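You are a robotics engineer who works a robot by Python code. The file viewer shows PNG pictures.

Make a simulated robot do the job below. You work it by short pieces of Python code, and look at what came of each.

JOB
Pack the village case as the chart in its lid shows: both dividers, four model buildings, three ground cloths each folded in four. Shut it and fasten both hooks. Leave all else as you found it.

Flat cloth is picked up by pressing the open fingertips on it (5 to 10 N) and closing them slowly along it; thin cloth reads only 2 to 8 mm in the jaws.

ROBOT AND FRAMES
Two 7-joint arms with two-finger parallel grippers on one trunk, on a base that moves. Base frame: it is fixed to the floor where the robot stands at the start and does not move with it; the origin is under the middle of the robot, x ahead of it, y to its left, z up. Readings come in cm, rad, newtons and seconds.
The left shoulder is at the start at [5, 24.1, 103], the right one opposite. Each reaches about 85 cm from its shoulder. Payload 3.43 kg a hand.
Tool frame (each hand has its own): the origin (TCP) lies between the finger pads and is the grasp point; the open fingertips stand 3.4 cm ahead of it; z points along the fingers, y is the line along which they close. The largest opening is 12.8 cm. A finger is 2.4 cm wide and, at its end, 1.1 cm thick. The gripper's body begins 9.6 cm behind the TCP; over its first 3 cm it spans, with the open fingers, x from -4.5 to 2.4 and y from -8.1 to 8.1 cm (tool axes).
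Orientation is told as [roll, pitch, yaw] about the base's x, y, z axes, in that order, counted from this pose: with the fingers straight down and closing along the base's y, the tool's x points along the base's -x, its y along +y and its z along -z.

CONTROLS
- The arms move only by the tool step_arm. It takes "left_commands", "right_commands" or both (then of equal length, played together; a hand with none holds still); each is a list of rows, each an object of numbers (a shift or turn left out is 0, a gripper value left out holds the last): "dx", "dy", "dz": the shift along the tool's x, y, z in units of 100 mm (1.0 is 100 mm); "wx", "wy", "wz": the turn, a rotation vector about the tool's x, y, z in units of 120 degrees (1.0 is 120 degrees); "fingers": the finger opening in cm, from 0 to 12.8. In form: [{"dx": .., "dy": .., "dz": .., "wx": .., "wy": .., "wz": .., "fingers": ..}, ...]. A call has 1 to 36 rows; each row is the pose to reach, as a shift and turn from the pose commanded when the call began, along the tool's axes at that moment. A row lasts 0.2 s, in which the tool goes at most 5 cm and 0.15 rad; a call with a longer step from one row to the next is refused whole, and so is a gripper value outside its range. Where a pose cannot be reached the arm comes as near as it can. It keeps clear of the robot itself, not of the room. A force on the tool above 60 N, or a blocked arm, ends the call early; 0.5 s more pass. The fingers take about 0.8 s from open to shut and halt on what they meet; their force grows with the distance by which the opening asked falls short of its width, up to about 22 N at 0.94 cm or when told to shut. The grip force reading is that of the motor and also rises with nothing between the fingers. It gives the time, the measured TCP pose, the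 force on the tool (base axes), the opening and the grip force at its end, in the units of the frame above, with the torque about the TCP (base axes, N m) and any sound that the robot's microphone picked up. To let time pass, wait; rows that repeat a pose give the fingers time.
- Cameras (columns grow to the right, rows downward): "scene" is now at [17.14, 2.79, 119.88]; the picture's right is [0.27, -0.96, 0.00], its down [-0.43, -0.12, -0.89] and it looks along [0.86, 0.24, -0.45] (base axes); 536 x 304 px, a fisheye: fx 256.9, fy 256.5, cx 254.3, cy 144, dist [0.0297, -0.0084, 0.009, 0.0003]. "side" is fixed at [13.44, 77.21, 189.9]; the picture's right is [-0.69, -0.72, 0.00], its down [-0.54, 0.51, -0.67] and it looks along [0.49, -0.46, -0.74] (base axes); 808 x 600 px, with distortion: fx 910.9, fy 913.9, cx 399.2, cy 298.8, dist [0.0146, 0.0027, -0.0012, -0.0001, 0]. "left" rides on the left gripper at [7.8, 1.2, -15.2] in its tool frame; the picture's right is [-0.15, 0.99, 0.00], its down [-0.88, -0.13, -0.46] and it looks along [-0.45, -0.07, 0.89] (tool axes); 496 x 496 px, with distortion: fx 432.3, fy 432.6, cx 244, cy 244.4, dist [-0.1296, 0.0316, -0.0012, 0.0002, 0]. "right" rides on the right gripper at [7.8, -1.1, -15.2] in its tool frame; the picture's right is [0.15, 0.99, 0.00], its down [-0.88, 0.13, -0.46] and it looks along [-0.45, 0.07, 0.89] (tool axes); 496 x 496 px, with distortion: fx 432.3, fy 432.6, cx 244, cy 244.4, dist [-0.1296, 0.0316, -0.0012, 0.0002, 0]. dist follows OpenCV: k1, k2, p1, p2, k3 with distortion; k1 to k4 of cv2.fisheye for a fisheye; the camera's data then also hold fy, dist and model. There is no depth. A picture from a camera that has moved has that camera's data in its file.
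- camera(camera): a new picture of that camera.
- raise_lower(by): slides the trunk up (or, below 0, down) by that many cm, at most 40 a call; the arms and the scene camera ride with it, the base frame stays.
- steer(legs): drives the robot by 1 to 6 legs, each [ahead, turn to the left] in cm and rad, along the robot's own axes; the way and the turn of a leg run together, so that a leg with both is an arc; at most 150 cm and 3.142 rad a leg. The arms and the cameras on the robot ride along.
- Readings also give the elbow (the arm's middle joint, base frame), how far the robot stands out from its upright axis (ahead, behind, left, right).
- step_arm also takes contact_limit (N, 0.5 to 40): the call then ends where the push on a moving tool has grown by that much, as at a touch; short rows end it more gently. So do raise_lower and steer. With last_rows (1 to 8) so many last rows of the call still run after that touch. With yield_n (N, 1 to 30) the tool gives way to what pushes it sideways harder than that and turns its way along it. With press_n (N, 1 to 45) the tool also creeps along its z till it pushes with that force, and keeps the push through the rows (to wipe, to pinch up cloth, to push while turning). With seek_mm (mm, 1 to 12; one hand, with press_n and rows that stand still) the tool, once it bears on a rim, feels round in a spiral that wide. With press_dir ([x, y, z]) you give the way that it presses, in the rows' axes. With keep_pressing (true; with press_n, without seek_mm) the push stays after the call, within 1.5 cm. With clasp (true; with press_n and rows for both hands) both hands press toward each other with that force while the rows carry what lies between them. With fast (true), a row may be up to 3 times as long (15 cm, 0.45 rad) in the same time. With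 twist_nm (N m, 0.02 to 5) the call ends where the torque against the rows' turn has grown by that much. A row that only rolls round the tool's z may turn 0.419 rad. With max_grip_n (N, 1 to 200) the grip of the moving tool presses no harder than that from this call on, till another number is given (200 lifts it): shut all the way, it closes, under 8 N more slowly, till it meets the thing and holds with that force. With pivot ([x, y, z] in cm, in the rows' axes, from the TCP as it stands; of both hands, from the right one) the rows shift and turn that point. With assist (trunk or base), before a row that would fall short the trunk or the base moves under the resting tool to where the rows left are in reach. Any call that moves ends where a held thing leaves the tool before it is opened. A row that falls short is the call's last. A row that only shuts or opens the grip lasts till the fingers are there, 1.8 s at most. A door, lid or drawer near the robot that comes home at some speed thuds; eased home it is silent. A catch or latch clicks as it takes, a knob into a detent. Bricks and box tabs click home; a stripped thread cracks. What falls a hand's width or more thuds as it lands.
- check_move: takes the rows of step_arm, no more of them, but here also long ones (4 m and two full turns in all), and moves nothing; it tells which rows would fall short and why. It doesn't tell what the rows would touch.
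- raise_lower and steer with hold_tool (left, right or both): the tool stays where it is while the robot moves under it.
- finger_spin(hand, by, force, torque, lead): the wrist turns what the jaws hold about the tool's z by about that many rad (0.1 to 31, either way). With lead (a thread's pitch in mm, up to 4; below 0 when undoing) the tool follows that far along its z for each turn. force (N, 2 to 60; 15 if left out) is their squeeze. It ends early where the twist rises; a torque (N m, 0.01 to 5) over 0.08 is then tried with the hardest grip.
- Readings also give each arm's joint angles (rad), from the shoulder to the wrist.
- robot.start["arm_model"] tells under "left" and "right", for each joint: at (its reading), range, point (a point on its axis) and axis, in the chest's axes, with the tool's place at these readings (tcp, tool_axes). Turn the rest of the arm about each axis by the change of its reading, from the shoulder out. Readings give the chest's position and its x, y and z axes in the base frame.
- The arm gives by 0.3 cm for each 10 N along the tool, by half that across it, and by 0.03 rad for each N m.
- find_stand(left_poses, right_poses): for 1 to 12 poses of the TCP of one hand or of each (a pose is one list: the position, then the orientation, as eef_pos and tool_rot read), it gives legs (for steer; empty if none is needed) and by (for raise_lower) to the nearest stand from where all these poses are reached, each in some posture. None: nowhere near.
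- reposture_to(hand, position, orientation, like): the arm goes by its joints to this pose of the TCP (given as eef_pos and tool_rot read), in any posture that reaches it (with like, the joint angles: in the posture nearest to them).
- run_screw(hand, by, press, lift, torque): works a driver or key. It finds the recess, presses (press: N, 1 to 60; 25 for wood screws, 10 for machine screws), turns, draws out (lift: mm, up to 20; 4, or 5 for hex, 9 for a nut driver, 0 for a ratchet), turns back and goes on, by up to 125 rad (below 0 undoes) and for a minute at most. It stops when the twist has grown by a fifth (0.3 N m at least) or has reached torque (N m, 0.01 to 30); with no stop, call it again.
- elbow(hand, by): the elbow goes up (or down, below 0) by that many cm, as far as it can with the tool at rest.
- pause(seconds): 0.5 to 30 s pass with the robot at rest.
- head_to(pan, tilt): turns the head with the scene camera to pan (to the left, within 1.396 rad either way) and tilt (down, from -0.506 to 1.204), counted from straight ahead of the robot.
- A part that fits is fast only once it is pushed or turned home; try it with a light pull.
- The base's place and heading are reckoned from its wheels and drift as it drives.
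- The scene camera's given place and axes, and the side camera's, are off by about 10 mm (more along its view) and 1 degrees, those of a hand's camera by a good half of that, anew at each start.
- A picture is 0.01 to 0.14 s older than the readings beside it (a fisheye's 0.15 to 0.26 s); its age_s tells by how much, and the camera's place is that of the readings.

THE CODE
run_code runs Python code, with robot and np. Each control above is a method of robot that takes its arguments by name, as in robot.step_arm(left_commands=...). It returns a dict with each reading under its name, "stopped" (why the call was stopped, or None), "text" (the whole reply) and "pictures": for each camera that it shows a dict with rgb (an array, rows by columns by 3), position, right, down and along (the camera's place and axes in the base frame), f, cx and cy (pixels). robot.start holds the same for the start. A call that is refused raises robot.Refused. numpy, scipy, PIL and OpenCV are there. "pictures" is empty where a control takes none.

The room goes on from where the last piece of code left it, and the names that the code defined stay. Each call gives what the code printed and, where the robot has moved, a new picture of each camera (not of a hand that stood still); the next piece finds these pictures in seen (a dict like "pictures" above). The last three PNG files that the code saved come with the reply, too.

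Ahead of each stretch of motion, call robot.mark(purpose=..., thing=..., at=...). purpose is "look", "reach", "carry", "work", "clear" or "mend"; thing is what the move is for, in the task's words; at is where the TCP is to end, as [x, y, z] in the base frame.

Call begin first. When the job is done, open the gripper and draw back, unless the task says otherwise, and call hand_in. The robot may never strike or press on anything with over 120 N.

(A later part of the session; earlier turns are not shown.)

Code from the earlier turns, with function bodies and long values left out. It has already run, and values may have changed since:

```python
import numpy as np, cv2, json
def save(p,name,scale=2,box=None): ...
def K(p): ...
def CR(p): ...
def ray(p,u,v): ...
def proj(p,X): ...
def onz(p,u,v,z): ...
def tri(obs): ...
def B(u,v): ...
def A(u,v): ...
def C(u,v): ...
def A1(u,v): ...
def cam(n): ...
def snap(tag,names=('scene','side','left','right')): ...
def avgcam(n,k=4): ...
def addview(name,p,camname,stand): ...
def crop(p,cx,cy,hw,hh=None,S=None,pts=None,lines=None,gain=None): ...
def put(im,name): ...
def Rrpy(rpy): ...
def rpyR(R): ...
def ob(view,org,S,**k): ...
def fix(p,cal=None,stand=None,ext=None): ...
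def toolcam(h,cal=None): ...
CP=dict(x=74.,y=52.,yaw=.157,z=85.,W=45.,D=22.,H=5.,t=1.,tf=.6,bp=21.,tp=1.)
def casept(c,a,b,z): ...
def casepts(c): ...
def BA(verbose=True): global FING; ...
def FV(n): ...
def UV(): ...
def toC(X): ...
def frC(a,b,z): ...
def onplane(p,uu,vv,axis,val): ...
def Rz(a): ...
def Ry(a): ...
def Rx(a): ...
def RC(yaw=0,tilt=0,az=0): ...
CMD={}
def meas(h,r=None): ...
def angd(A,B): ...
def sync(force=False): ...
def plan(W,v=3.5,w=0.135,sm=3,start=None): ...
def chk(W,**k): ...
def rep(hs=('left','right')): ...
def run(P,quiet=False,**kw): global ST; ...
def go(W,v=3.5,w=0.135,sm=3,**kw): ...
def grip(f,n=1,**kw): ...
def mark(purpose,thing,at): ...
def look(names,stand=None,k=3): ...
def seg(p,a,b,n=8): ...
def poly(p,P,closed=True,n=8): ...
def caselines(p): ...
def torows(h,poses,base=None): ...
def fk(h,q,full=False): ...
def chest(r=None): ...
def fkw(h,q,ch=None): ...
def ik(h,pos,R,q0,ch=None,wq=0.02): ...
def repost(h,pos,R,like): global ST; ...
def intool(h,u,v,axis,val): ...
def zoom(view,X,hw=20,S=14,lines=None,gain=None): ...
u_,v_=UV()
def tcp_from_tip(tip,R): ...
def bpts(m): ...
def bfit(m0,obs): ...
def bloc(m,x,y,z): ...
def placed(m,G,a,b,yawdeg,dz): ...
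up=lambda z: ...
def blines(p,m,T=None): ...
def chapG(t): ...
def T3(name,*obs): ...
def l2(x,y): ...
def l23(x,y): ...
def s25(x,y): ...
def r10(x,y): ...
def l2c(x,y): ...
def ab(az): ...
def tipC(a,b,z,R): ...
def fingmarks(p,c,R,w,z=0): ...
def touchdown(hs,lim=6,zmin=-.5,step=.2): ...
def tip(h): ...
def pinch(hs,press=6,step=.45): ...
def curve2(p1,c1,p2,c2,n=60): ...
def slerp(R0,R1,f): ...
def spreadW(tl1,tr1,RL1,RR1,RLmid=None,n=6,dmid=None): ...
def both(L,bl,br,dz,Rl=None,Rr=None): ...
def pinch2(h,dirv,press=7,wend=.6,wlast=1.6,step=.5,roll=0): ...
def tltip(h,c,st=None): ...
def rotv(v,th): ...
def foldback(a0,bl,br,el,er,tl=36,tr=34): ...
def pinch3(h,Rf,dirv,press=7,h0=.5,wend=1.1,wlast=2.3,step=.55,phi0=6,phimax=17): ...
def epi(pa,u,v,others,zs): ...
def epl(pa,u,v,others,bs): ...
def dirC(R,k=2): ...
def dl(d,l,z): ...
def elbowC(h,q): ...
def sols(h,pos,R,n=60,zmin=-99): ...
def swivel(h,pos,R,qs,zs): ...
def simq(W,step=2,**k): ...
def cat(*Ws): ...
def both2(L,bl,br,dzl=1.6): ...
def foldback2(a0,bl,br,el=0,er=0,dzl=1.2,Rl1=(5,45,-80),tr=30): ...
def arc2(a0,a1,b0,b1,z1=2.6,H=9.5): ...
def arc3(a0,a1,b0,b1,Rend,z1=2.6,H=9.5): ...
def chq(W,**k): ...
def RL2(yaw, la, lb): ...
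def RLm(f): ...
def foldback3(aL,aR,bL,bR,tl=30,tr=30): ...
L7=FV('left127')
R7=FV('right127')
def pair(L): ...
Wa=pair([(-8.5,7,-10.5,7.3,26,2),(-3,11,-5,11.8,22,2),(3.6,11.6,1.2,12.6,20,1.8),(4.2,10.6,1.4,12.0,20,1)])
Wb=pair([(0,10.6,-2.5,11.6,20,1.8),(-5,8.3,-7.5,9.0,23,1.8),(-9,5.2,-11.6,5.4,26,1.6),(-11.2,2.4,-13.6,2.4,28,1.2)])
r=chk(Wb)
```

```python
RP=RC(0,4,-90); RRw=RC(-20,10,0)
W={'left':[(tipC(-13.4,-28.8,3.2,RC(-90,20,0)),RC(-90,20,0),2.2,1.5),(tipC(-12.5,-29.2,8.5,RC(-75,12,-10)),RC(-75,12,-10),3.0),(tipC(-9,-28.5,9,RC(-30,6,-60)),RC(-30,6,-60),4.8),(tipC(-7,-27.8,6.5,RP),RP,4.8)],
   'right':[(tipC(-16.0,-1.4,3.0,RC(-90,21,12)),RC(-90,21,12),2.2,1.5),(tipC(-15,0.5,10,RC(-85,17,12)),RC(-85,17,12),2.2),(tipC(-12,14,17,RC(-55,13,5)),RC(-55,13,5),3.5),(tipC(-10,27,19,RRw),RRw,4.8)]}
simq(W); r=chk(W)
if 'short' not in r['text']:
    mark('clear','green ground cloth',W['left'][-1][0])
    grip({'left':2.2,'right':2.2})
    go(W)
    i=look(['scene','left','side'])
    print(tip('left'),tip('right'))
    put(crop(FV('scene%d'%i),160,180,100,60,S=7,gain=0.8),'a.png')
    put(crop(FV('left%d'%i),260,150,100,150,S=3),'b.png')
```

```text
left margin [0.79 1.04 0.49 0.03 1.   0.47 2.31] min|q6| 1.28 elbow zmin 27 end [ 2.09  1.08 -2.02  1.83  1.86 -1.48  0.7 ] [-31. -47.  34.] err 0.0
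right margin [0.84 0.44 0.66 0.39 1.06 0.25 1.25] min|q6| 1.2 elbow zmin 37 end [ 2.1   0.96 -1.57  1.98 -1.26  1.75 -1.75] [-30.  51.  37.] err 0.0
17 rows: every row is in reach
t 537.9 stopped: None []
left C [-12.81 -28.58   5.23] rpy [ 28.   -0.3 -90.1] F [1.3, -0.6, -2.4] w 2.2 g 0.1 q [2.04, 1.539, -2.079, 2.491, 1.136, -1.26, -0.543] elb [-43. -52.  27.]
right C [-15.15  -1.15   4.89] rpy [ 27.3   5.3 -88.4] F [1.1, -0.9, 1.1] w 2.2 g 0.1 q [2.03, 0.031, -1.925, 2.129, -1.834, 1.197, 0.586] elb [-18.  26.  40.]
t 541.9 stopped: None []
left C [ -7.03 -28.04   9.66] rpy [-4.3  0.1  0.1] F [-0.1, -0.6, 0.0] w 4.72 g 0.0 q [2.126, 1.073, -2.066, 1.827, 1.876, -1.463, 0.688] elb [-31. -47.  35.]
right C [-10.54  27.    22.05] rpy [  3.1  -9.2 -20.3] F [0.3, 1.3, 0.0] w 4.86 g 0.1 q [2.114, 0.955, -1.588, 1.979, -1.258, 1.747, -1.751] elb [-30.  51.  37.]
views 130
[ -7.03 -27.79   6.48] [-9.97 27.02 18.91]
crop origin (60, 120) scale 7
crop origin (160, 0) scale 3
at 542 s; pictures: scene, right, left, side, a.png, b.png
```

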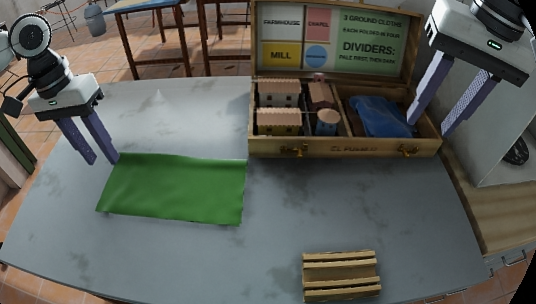

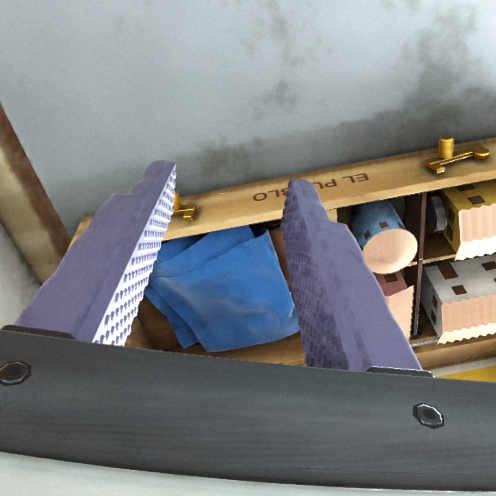

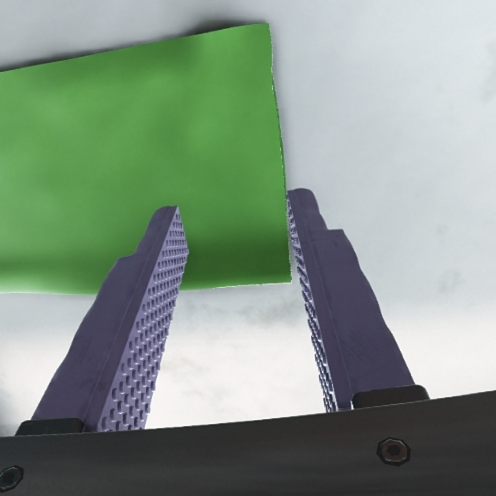

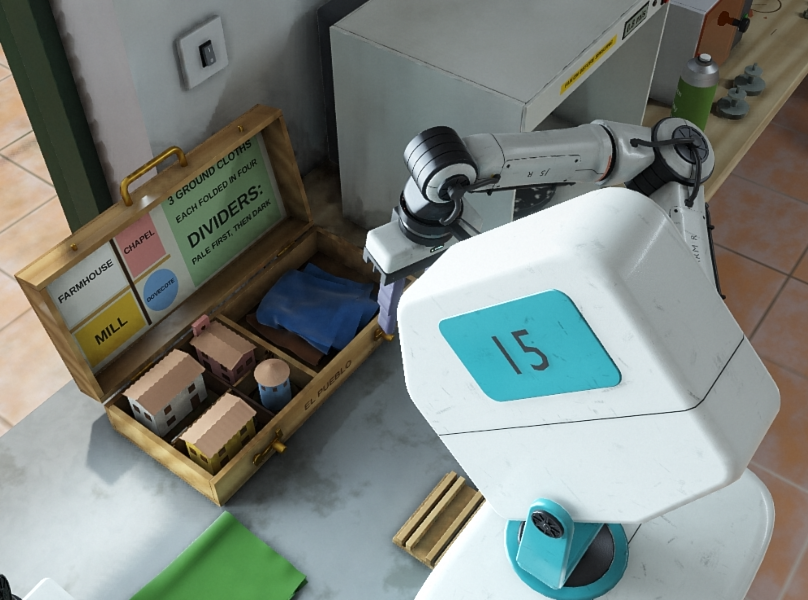

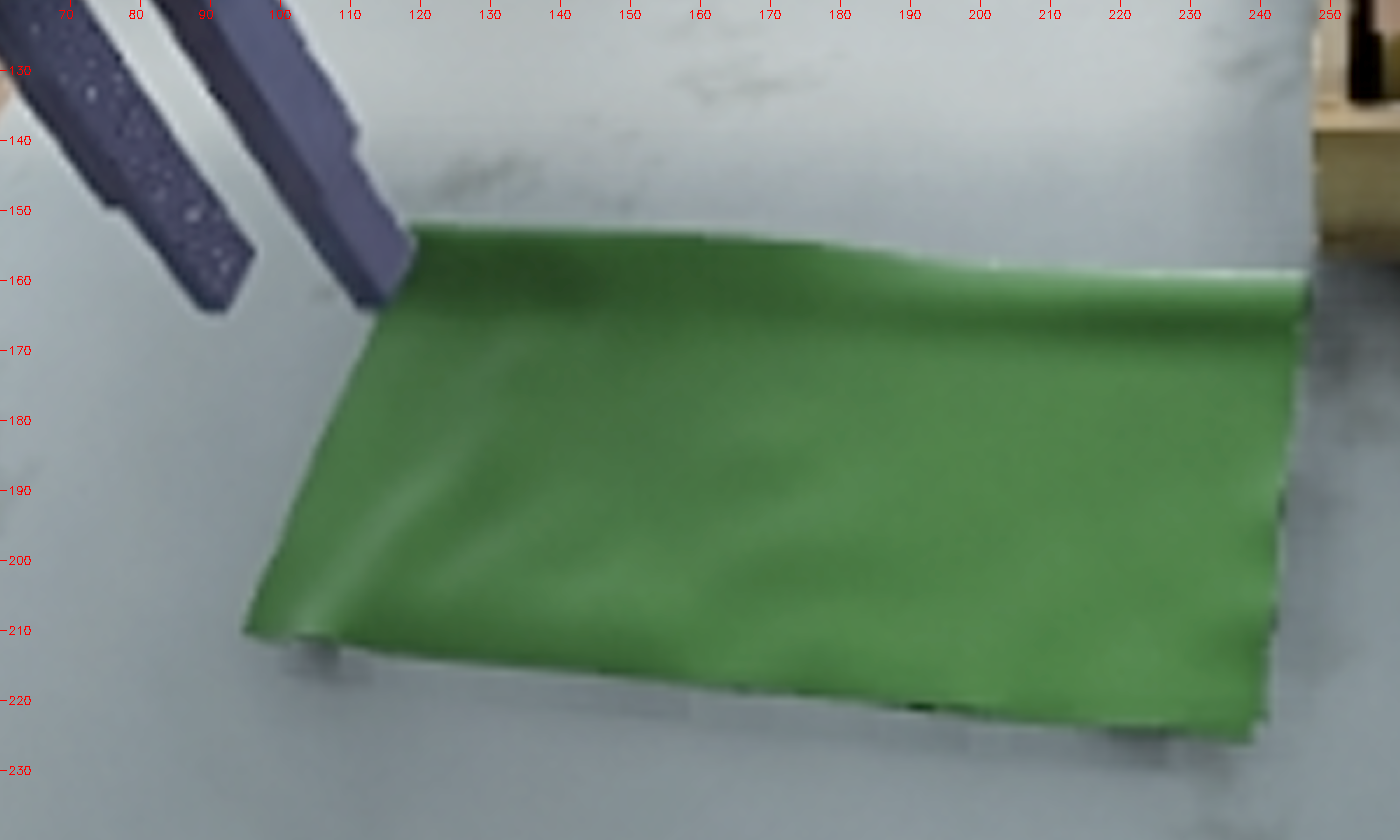

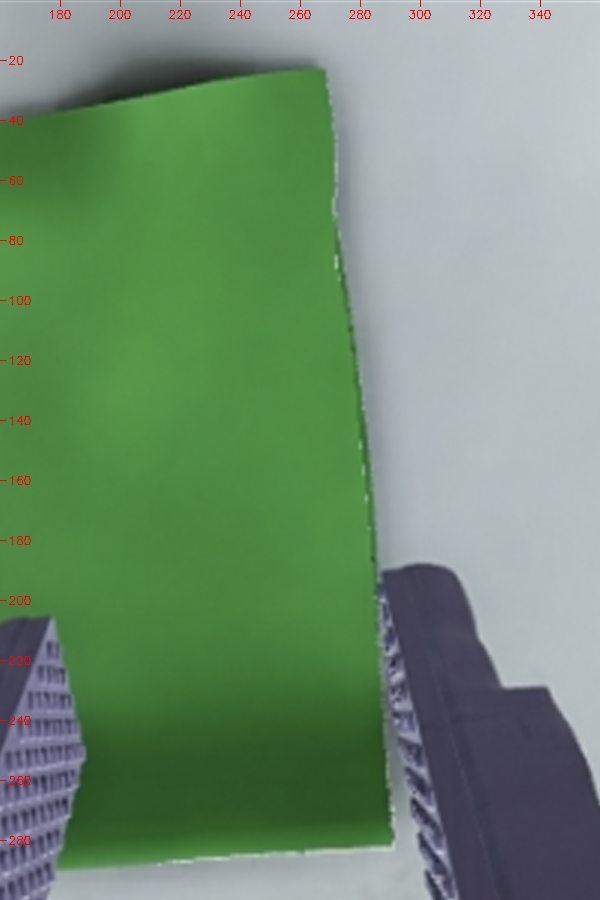

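```python
S0=FV('scene130');L0=FV('left130')
for uv in [(95,210),(239,226),(247,160),(119,153),(243,192)]: print('scene',uv,np.round(onplane(S0,*uv,2,0.2),1),np.round(onplane(S0,*uv,2,1.2),1))
for uv in [(268,23),(279,120),(283,155),(285,180),(291,281)]: print('left',uv,np.round(onplane(L0,*uv,2,0.1),1))
be=onplane(L0,283,155,2,0.1)[1]; bc=be-0.3+2.4; print(bc)
mark('reach','green ground cloth',tipC(-7.5,bc,0,RP))
go({'left':[(tipC(-7.5,bc,3.0,RP),RP,4.8),(tipC(-7.5,bc,1.1,RP),RP,4.8)]},v=2)
touchdown(['left'])
mark('work','green ground cloth',tipC(-7.5,bc+2.1,0,RP))
pinch2('left',v_)
i=look(['scene','left'])
put(crop(FV('left%d'%i),240,200,140,140,S=3),'a.png')
put(crop(FV('scene%d'%i),130,185,60,45,S=9,gain=0.8),'b.png')
```

```text
scene (95, 210) [-15.  -30.    0.2] [-15.5 -29.2   1.2]
scene (239, 226) [-15.9  -1.    0.2] [-16.4  -1.    1.2]
scene (247, 160) [-1.  -0.3  0.2] [-1.9 -0.2  1.2]
scene (119, 153) [  0.3 -30.1   0.2] [ -0.6 -29.3   1.2]
scene (243, 192) [-8.9 -0.7  0.2] [-9.5 -0.6  1.2]
left (268, 23) [-15.  -30.1   0.1]
left (279, 120) [-10.  -30.1   0.1]
left (283, 155) [ -8.1 -30.    0.1]
left (285, 180) [ -6.6 -30.    0.1]
left (291, 281) [  0.3 -29.7   0.1]
-27.94802914165001
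t 543.3 stopped: None []
left C [ -7.53 -28.19   4.33] rpy [-4.3  0.1  0. ] F [0.9, 0.7, -0.6] w 4.72 g 0.1 q [2.046, 1.093, -2.128, 1.869, 1.798, -1.339, 0.698] elb [-31. -48.  33.]
t 545.2 stopped: stopped in row 7 (left hand): the force on the tool changed by as much as was asked; the commanded pose now lies on the row's line, as far along as the tool got []
left C [ -7.51 -28.21   3.51] rpy [-4.2  0.1  0. ] F [0.5, -0.1, 0.2] w 4.72 g 0.2 q [2.025, 1.091, -2.129, 1.869, 1.784, -1.323, 0.7] elb [-31. -48.  33.]
left tip [ -7.51 -27.96   0.33]
t 548.5 stopped: None []
left C [ -7.48 -25.99   3.38] rpy [-4.  -0.2  0. ] F [-0.2, 0.7, 7.2] w 0.72 g 14.0 q [2.004, 1.044, -2.11, 1.89, 1.777, -1.306, 0.77] elb [-30. -47.  33.]
left tip [ -7.47 -25.75   0.2 ]
views 131
crop origin (100, 60) scale 3
crop origin (70, 140) scale 9
at 548 s; pictures: scene, left, side, a.png, b.png
```

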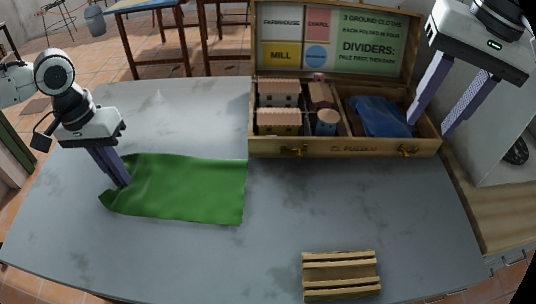

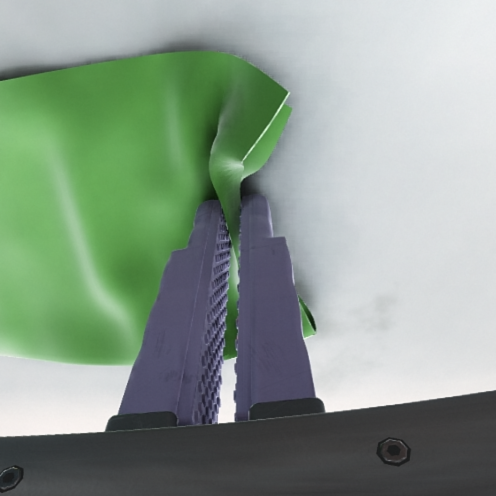

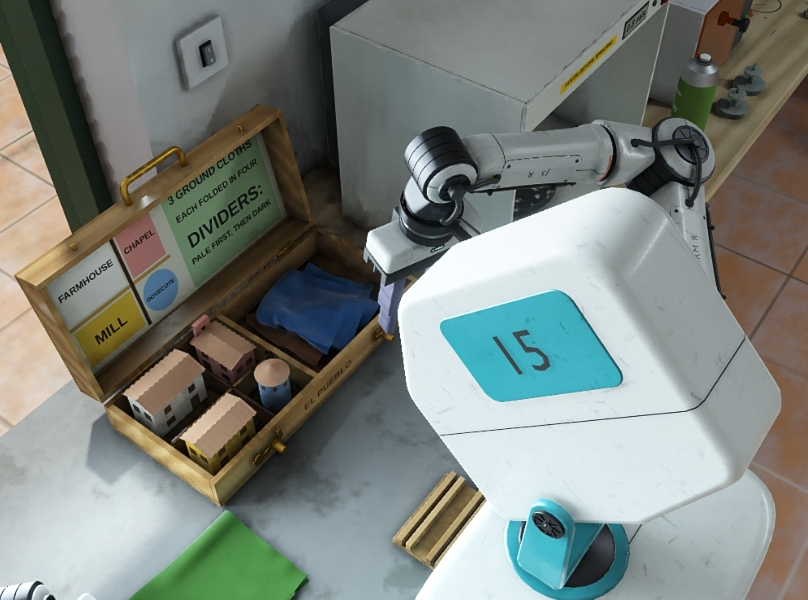

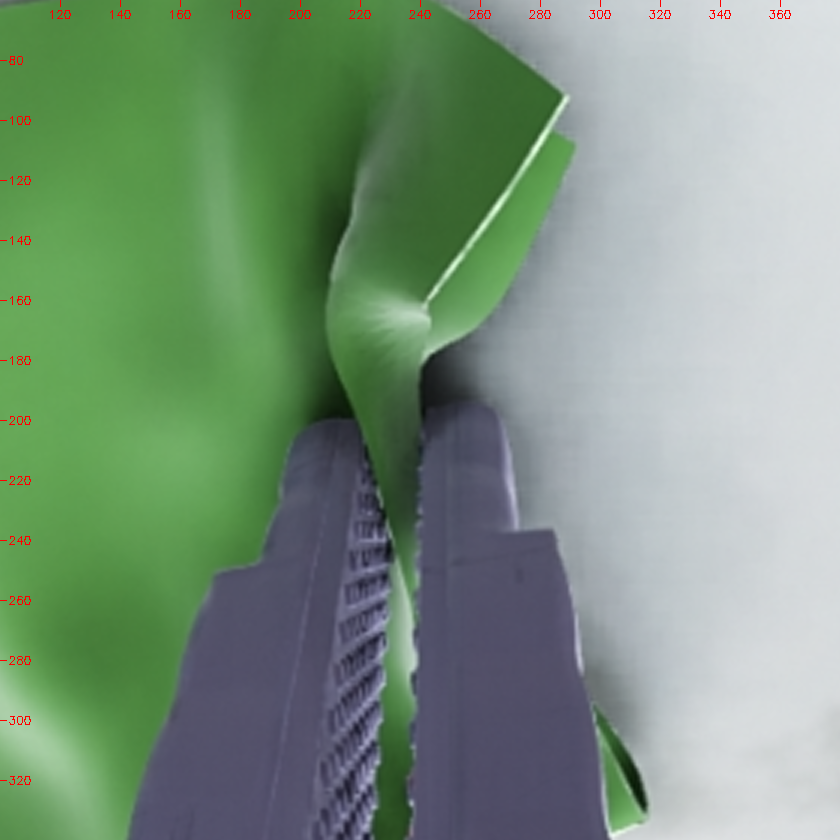

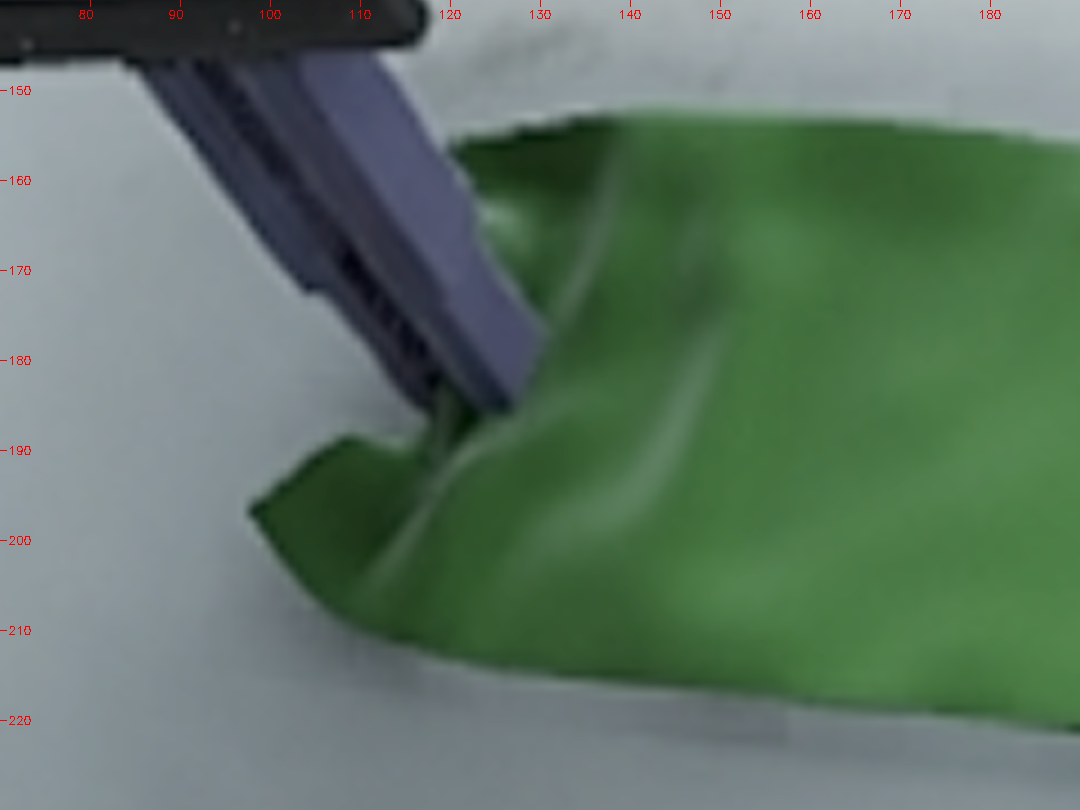

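```python
print(tip('left'),tip('right'))
W=arc2(-7.47,-8.6,-25.75,-4.4)
simq(W); r=chk(W)
```

```text
[ -7.47 -25.75   0.2 ] [-10.01  27.02  18.92]
left margin [0.81 0.29 0.46 0.61 0.94 0.36 1.56] min|q6| 1.32 elbow zmin 33 end [ 1.98 -0.11 -2.09  1.52  1.88 -1.64  1.44] [-18. -16.  38.] err 0.0
12 rows: every row is in reach
at 548 s; pictures: scene, side
```

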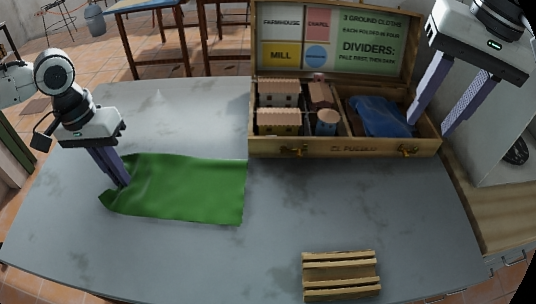

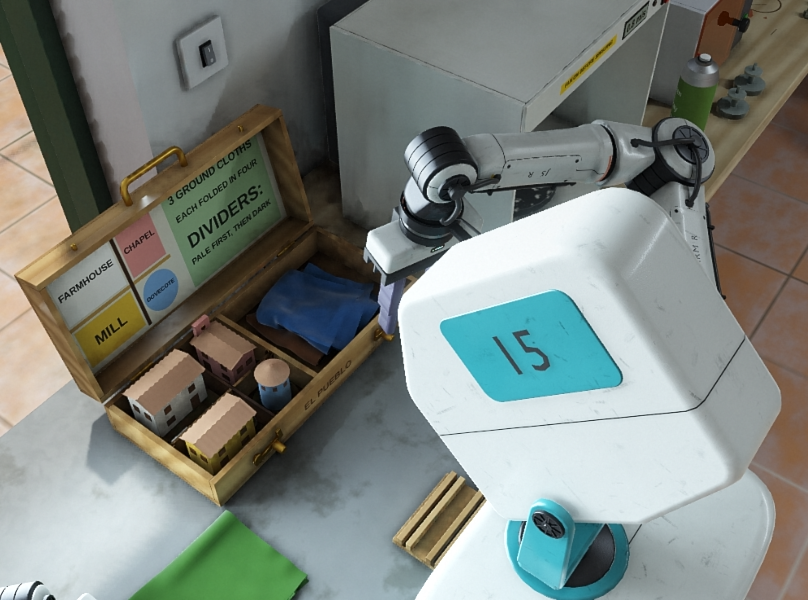

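```python
mark('work','green ground cloth, second fold',W['left'][-1][0])
go(W,v=2); print(tip('left'))
i=look(['scene','side','left'])
put(crop(FV('scene%d'%i),215,175,80,60,S=6),'a.png')
```

```text
t 552.7 stopped: None []
left C [-9.01 -2.62  4.91] rpy [33.2 -5.3 -1.8] F [0.4, 2.5, -0.2] w 0.65 g 12.0 q [1.97, -0.099, -2.084, 1.525, 1.869, -1.642, 1.443] elb [-17. -16.  38.]
[-8.69 -4.47  2.29]
views 132
crop origin (135, 115) scale 6
at 553 s; pictures: scene, left, side, a.png
```

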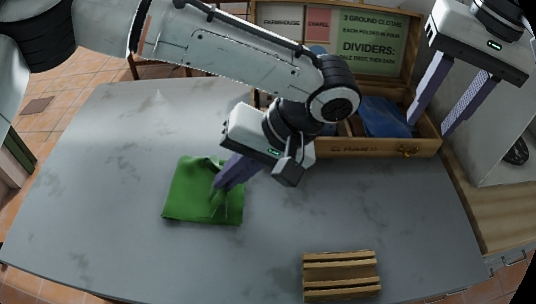

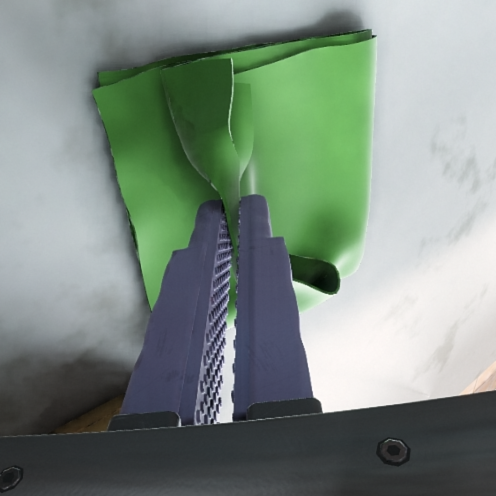

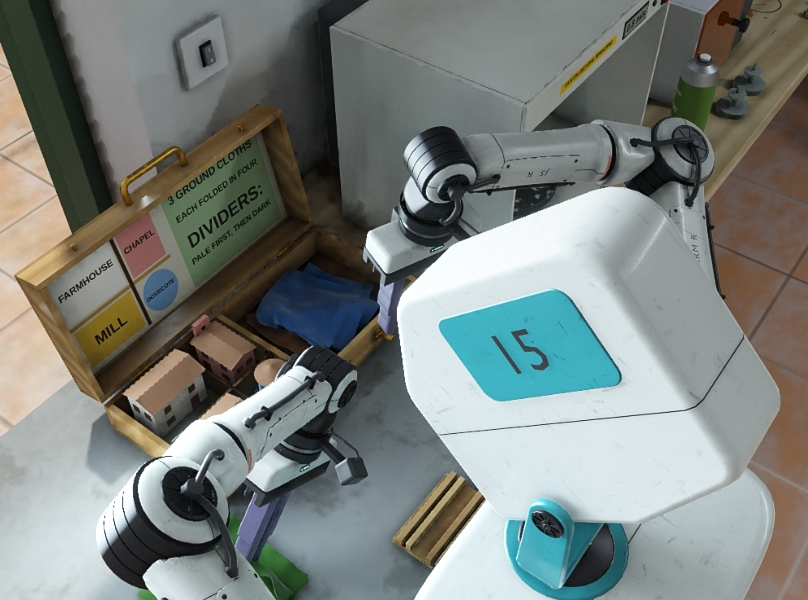

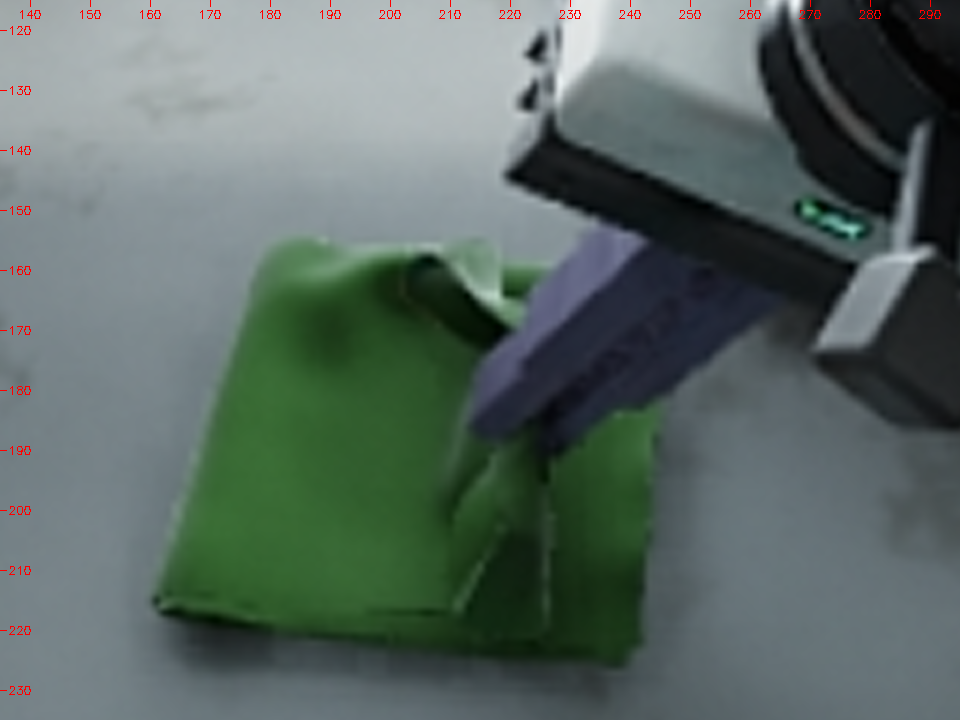

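```python
put(crop(FV('left132'),240,190,160,160,S=3,gain=.8),'a.png')
put(crop(FV('side132'),230,545,100,55,S=5,gain=.7),'b.png')
p=FV('left132')
for nm,(u,v) in dict(nearR=(97,72),nearFold=(375,35),farFold=(358,270),farR=(147,305),hemN1=(162,68),hemN2=(232,59),hemF=(338,290)).items():
    print(nm,np.round(toC(onplane(p,u,v,2,CP['z']+0.3)),1))
for z in (0.5,2,3,4):
    print(z,[np.round(toC(onplane(p,u,v,2,CP['z']+z)),1) for u,v in [(162,68),(232,59),(338,290),(335,265)]])
```

```text
crop origin (80, 30) scale 3
crop origin (130, 490) scale 5
nearR [-104.7   15.8    0.3]
nearFold [-99.8 -45.1   0.3]
farFold [-161.1  -50.1    0.3]
farR [-149.    12.     0.3]
hemN1 [-104.8    5.1    0.3]
hemN2 [-104.    -8.3    0.3]
hemF [-165.3  -42.8    0.3]
0.5 [array([-104.8,    5. ,    0.5]), array([-104. ,   -8.4,    0.5]), array([-165.5,  -43. ,    0.5]), array([-156.5,  -40.5,    0.5])]
2 [array([-105. ,    4.4,    2. ]), array([-104.1,   -9.4,    2. ]), array([-166.9,  -44.7,    2. ]), array([-157.8,  -42.2,    2. ])]
3 [array([-105.1,    4. ,    3. ]), array([-104.2,  -10. ,    3. ]), array([-167.9,  -45.8,    3. ]), array([-158.6,  -43.2,    3. ])]
4 [array([-105.2,    3.5,    4. ]), array([-104.3,  -10.6,    4. ]), array([-168.9,  -46.9,    4. ]), array([-159.5,  -44.3,    4. ])]
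at 553 s; pictures: a.png, b.png
```

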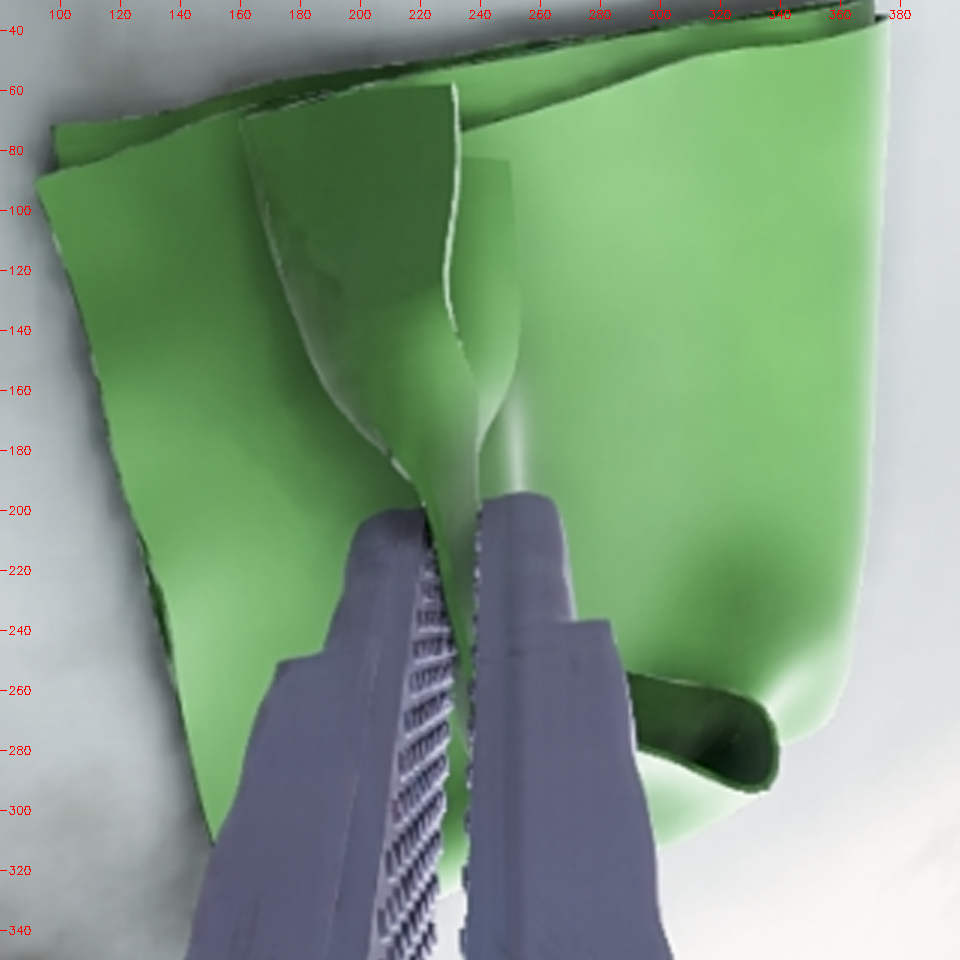

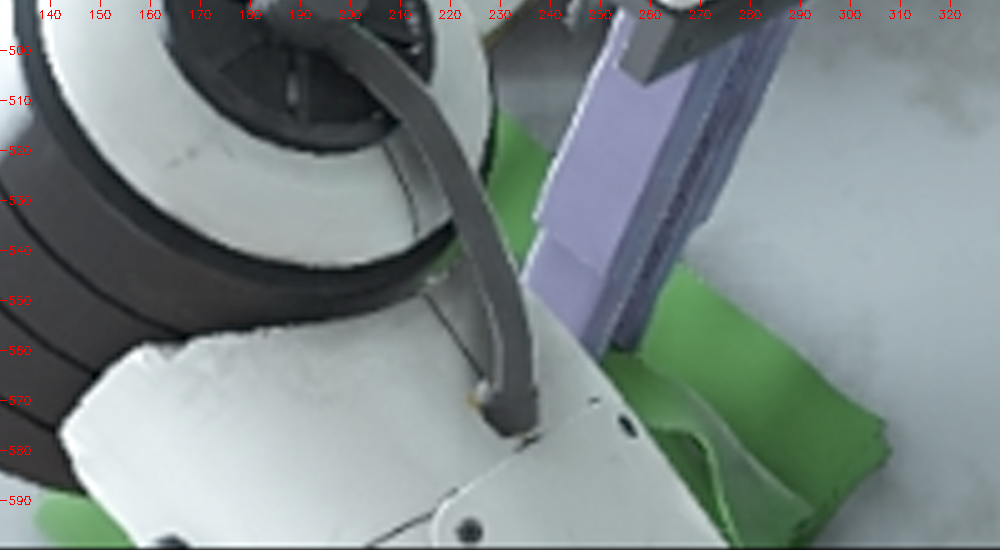

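```python
p=FV('left132')
for nm,(u,v) in dict(nearR=(97,72),nearFold=(375,35),farFold=(358,270),farR=(147,305),hemN1=(162,68),hemN2=(232,59),hemF=(338,290)).items():
    print(nm,np.round(onplane(p,u,v,2,0.3),1))
```

```text
nearR [-16.   -0.7   0.3]
nearFold [-14.8 -15.5   0.3]
farFold [  0.1 -14.4   0.3]
farR [-5.2  0.1  0.3]
hemN1 [-15.5  -3.2   0.3]
hemN2 [-15.2  -6.5   0.3]
hemF [  0.8 -12.5   0.3]
at 553 s; pictures: none, as the robot has not moved
```

```python
epi(FV('left132'),339,280,['scene132'],[1,2,3,4,5,6])
epi(FV('left132'),232,59,['scene132','side132'],[1,2,3,4,5,6])
epi(FV('left132'),162,68,['scene132','side132'],[0.5,1,2,3,4])
epi(FV('left132'),250,83,['scene132','side132'],[1,2,3,4,5])
put(crop(FV('scene132'),210,190,45,45,S=11,gain=.7),'a.png')
```

```text
[ -0.7 -11.9   1. ] ('scene132', [191, 156])
    [ -1.8 -10.9   2. ] ('scene132', [194, 157])
    [ -2.9 -10.    3. ] ('scene132', [197, 157])
    [-4. -9.  4.] ('scene132', [200, 158])
    [-5.1 -8.1  5. ] ('scene132', [203, 159])
    [-6.2 -7.1  6. ] ('scene132', [206, 161])
    [-15.4  -6.1   1. ] ('scene132', [210, 220]) ('side132', [277, 607])
    [-15.5  -5.5   2. ] ('scene132', [212, 219]) ('side132', [281, 600])
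    [-15.7  -4.9   3. ] ('scene132', [215, 217]) ('side132', [284, 594])
    [-15.9  -4.3   4. ] ('scene132', [217, 215]) ('side132', [288, 587])
    [-16.1  -3.7   5. ] ('scene132', [220, 213]) ('side132', [292, 580])
    [-16.3  -3.1   6. ] ('scene132', [223, 212]) ('side132', [296, 573])
    [-15.6  -3.2   0.5] ('scene132', [227, 223]) ('side132', [295, 591])
    [-15.7  -3.    1. ] ('scene132', [227, 223]) ('side132', [296, 588])
    [-15.8  -2.6   2. ] ('scene132', [229, 221]) ('side132', [299, 583])
    [-16.   -2.2   3. ] ('scene132', [231, 219]) ('side132', [301, 577])
    [-16.1  -1.7   4. ] ('scene132', [233, 217]) ('side132', [304, 571])
    [-14.2  -6.8   1. ] ('scene132', [206, 214]) ('side132', [266, 607])
    [-14.5  -6.2   2. ] ('scene132', [209, 213]) ('side132', [270, 600])
    [-14.7  -5.5   3. ] ('scene132', [211, 211]) ('side132', [274, 593])
    [-15.   -4.9   4. ] ('scene132', [214, 210]) ('side132', [279, 586])
    [-15.2  -4.3   5. ] ('scene132', [217, 209]) ('side132', [283, 579])
crop origin (165, 145) scale 11
at 553 s; pictures: a.png
```

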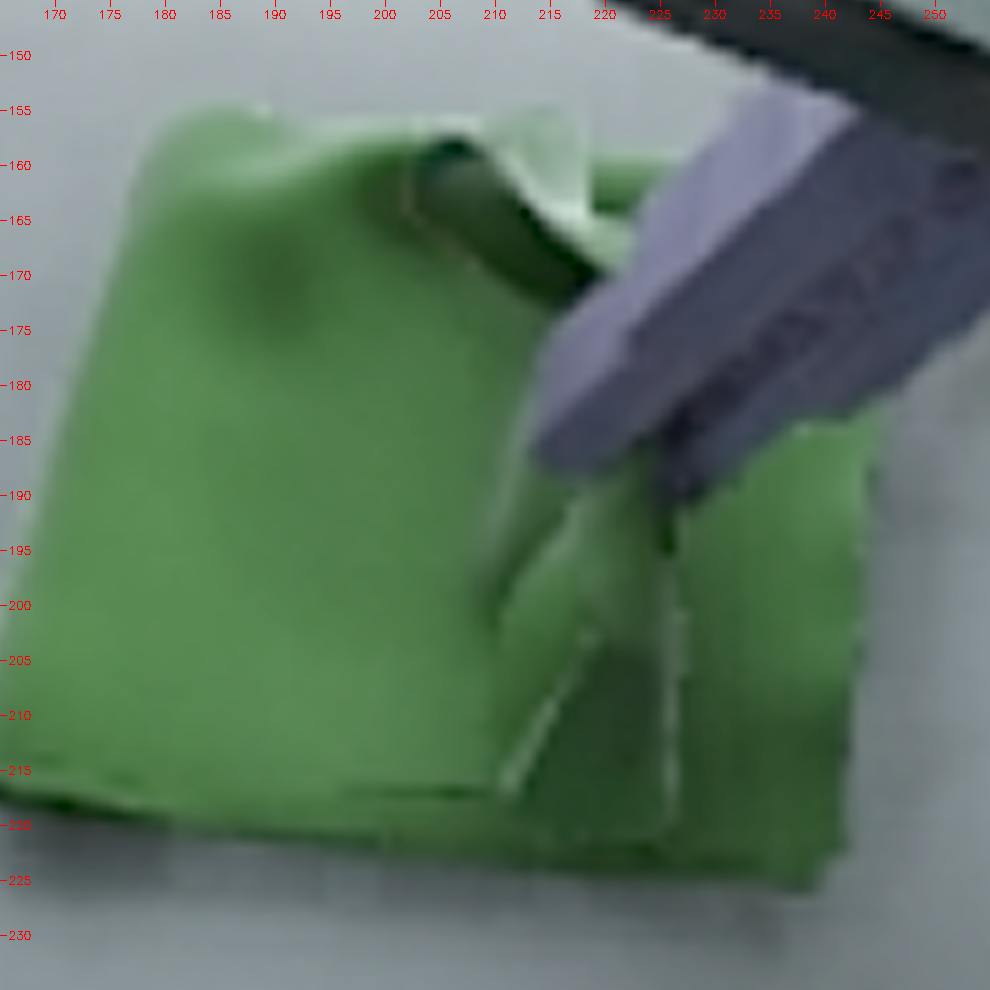

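```python
mark('work','green ground cloth, release hem',CMD['left'][0])
grip({'left':3.2}); 
i=look(['scene','left'])
put(crop(FV('scene%d'%i),210,190,55,45,S=9,gain=.7),'a.png')
```

```text
t 553.4 stopped: None []
left C [-9.   -2.59  4.89] rpy [33.7 -5.3 -1.8] F [0.4, 2.0, -0.8] w 3.24 g 0.0 q [1.969, -0.108, -2.086, 1.52, 1.869, -1.648, 1.443] elb [-17. -16.  38.]
views 133
crop origin (155, 145) scale 9
at 554 s; pictures: scene, left, side, a.png
```

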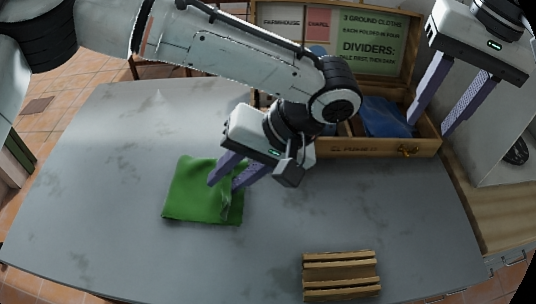

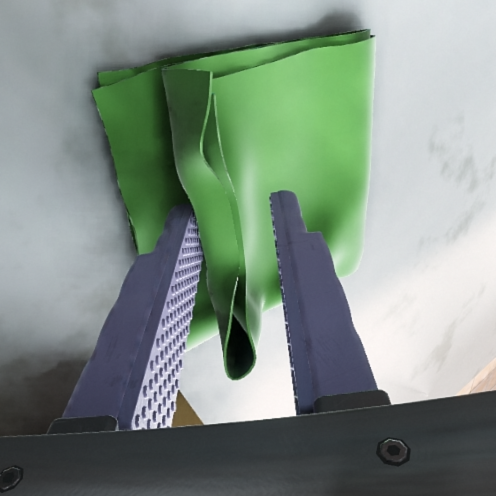

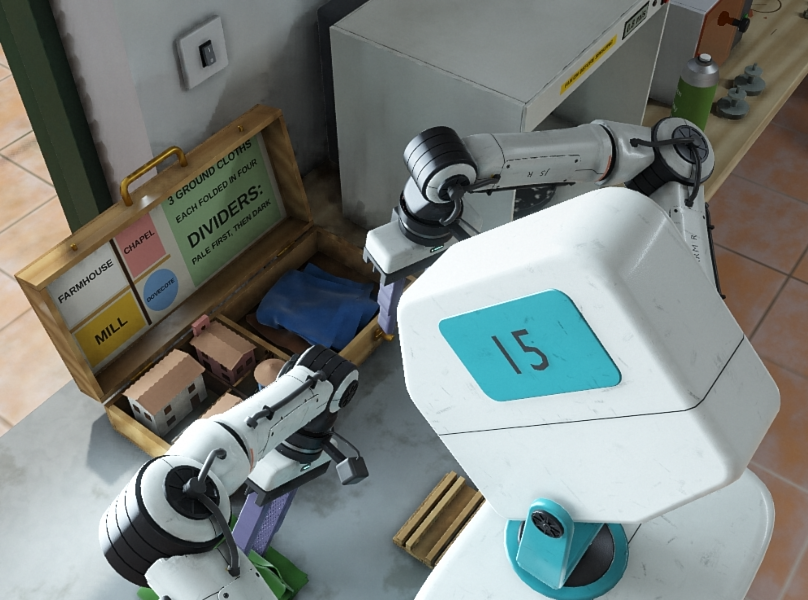

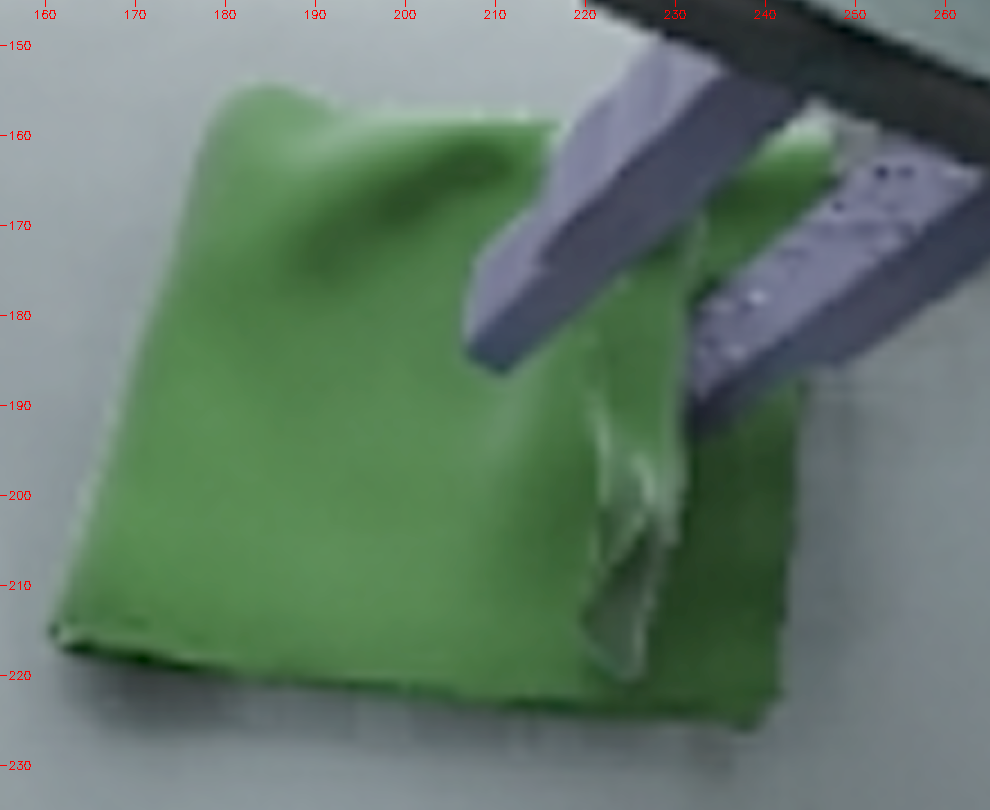

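```python
R=CMD['left'][1]
W={'left':[(tipC(-8.6,-1.8,2.7,R),R,None),(tipC(-8.6,0.8,2.8,R),R,None),(tipC(-8.6,2.0,4.2,R),R,None),(tipC(-8.6,1.5,8,R),R,None)]}
simq(W); r=chk(W)
if 'short' not in r['text']:
    mark('work','green ground cloth, smooth the hem',W['left'][-1][0])
    go(W,v=1.5)
i=look(['scene','left'])
put(crop(FV('scene%d'%i),210,190,55,45,S=9,gain=.7),'a.png')
```

```text
left margin [0.95 0.14 0.49 1.02 0.91 0.22 1.56] min|q6| 1.66 elbow zmin 37 end [ 2.02 -0.26 -1.99  1.28  1.95 -1.79  1.36] [-19. -11.  39.] err 0.0
6 rows: every row is in reach
t 556.1 stopped: None []
left C [-8.96  3.36 10.3 ] rpy [33.7 -5.3 -1.8] F [-0.1, 2.7, -1.7] w 3.24 g 0.0 q [2.023, -0.26, -1.998, 1.285, 1.96, -1.78, 1.358] elb [-19. -11.  39.]
views 134
crop origin (155, 145) scale 9
at 556 s; pictures: scene, left, side, a.png
```

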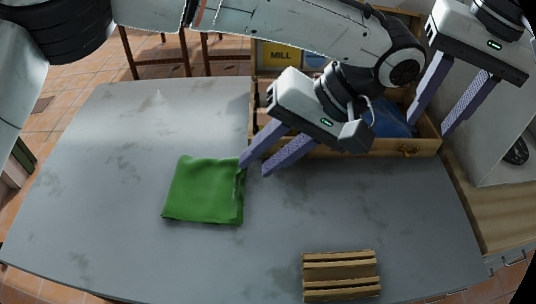

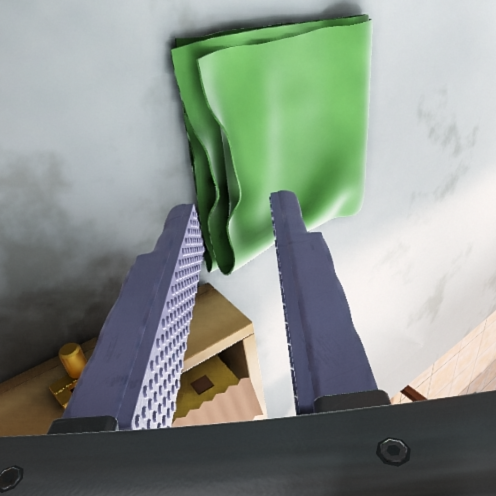

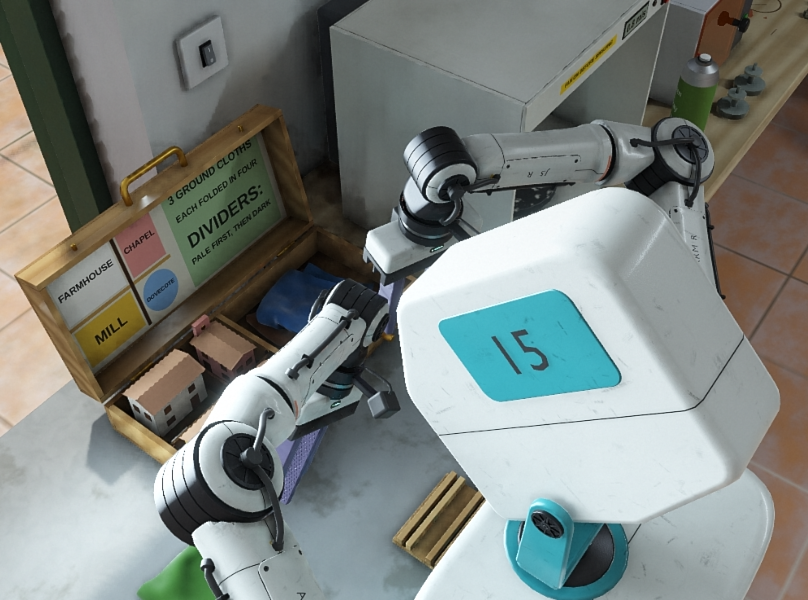

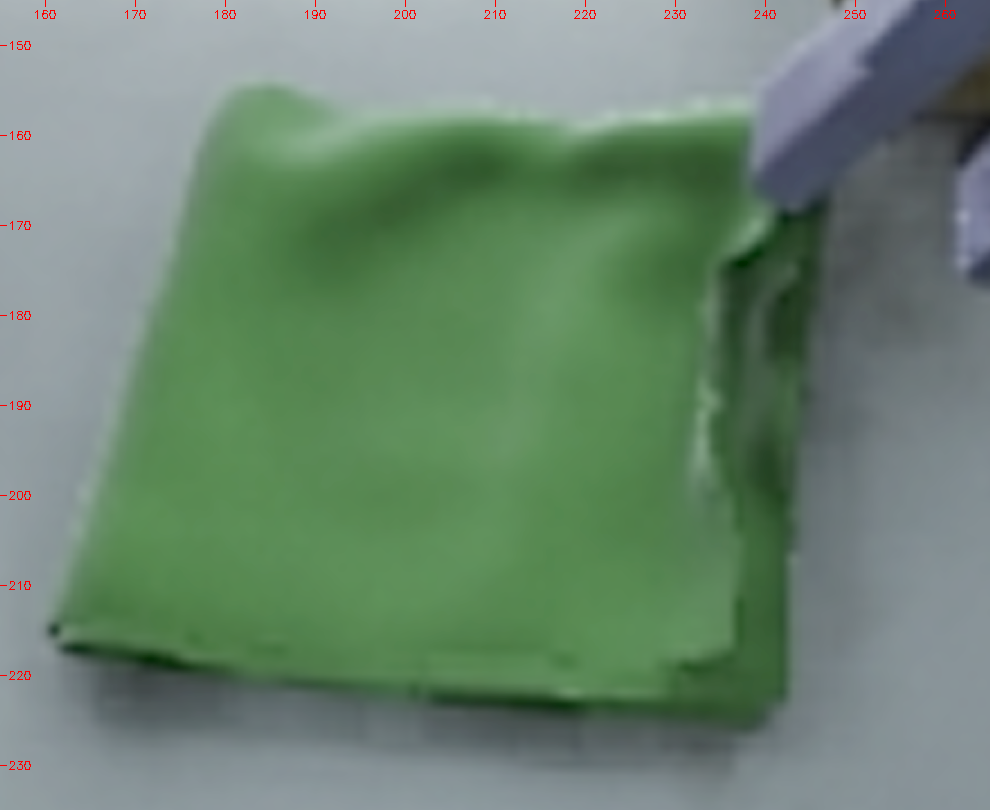

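```python
p=FV('left134')
put(crop(p,265,145,130,140,S=3,gain=.7),'a.png')
for nm,(u,v,z) in dict(nearR=(173,40,.2),nearRtop=(198,58,.6),nearFold=(371,17,.4),farFold=(362,210,.5),farR=(208,270,.5),farRtop=(228,274,1.5),midFold=(367,120,.5)).items():
    print(nm,np.round(onplane(p,u,v,2,z),1))
s=FV('scene134')
for nm,(u,v,z) in dict(nearFold=(161,215,.3),farFold=(180,157,.5),midFold=(170,185,.4),nearR=(242,223,.2)).items():
    print(nm,np.round(onplane(s,u,v,2,z),1))
```

```text
crop origin (135, 5) scale 3
nearR [-15.9  -0.5   0.2]
nearRtop [-14.7  -1.6   0.6]
nearFold [-15.  -15.4   0.4]
farFold [ -0.2 -14.5   0.5]
farR [-1.5  0.3  0.5]
farRtop [-1.3 -0.7  1.5]
midFold [ -7.8 -14.9   0.5]
nearFold [-14.6 -15.4   0.3]
farFold [ -0.8 -14.5   0.5]
midFold [ -7.9 -15.1   0.4]
nearR [-15.3  -0.6   0.2]
at 556 s; pictures: a.png
```

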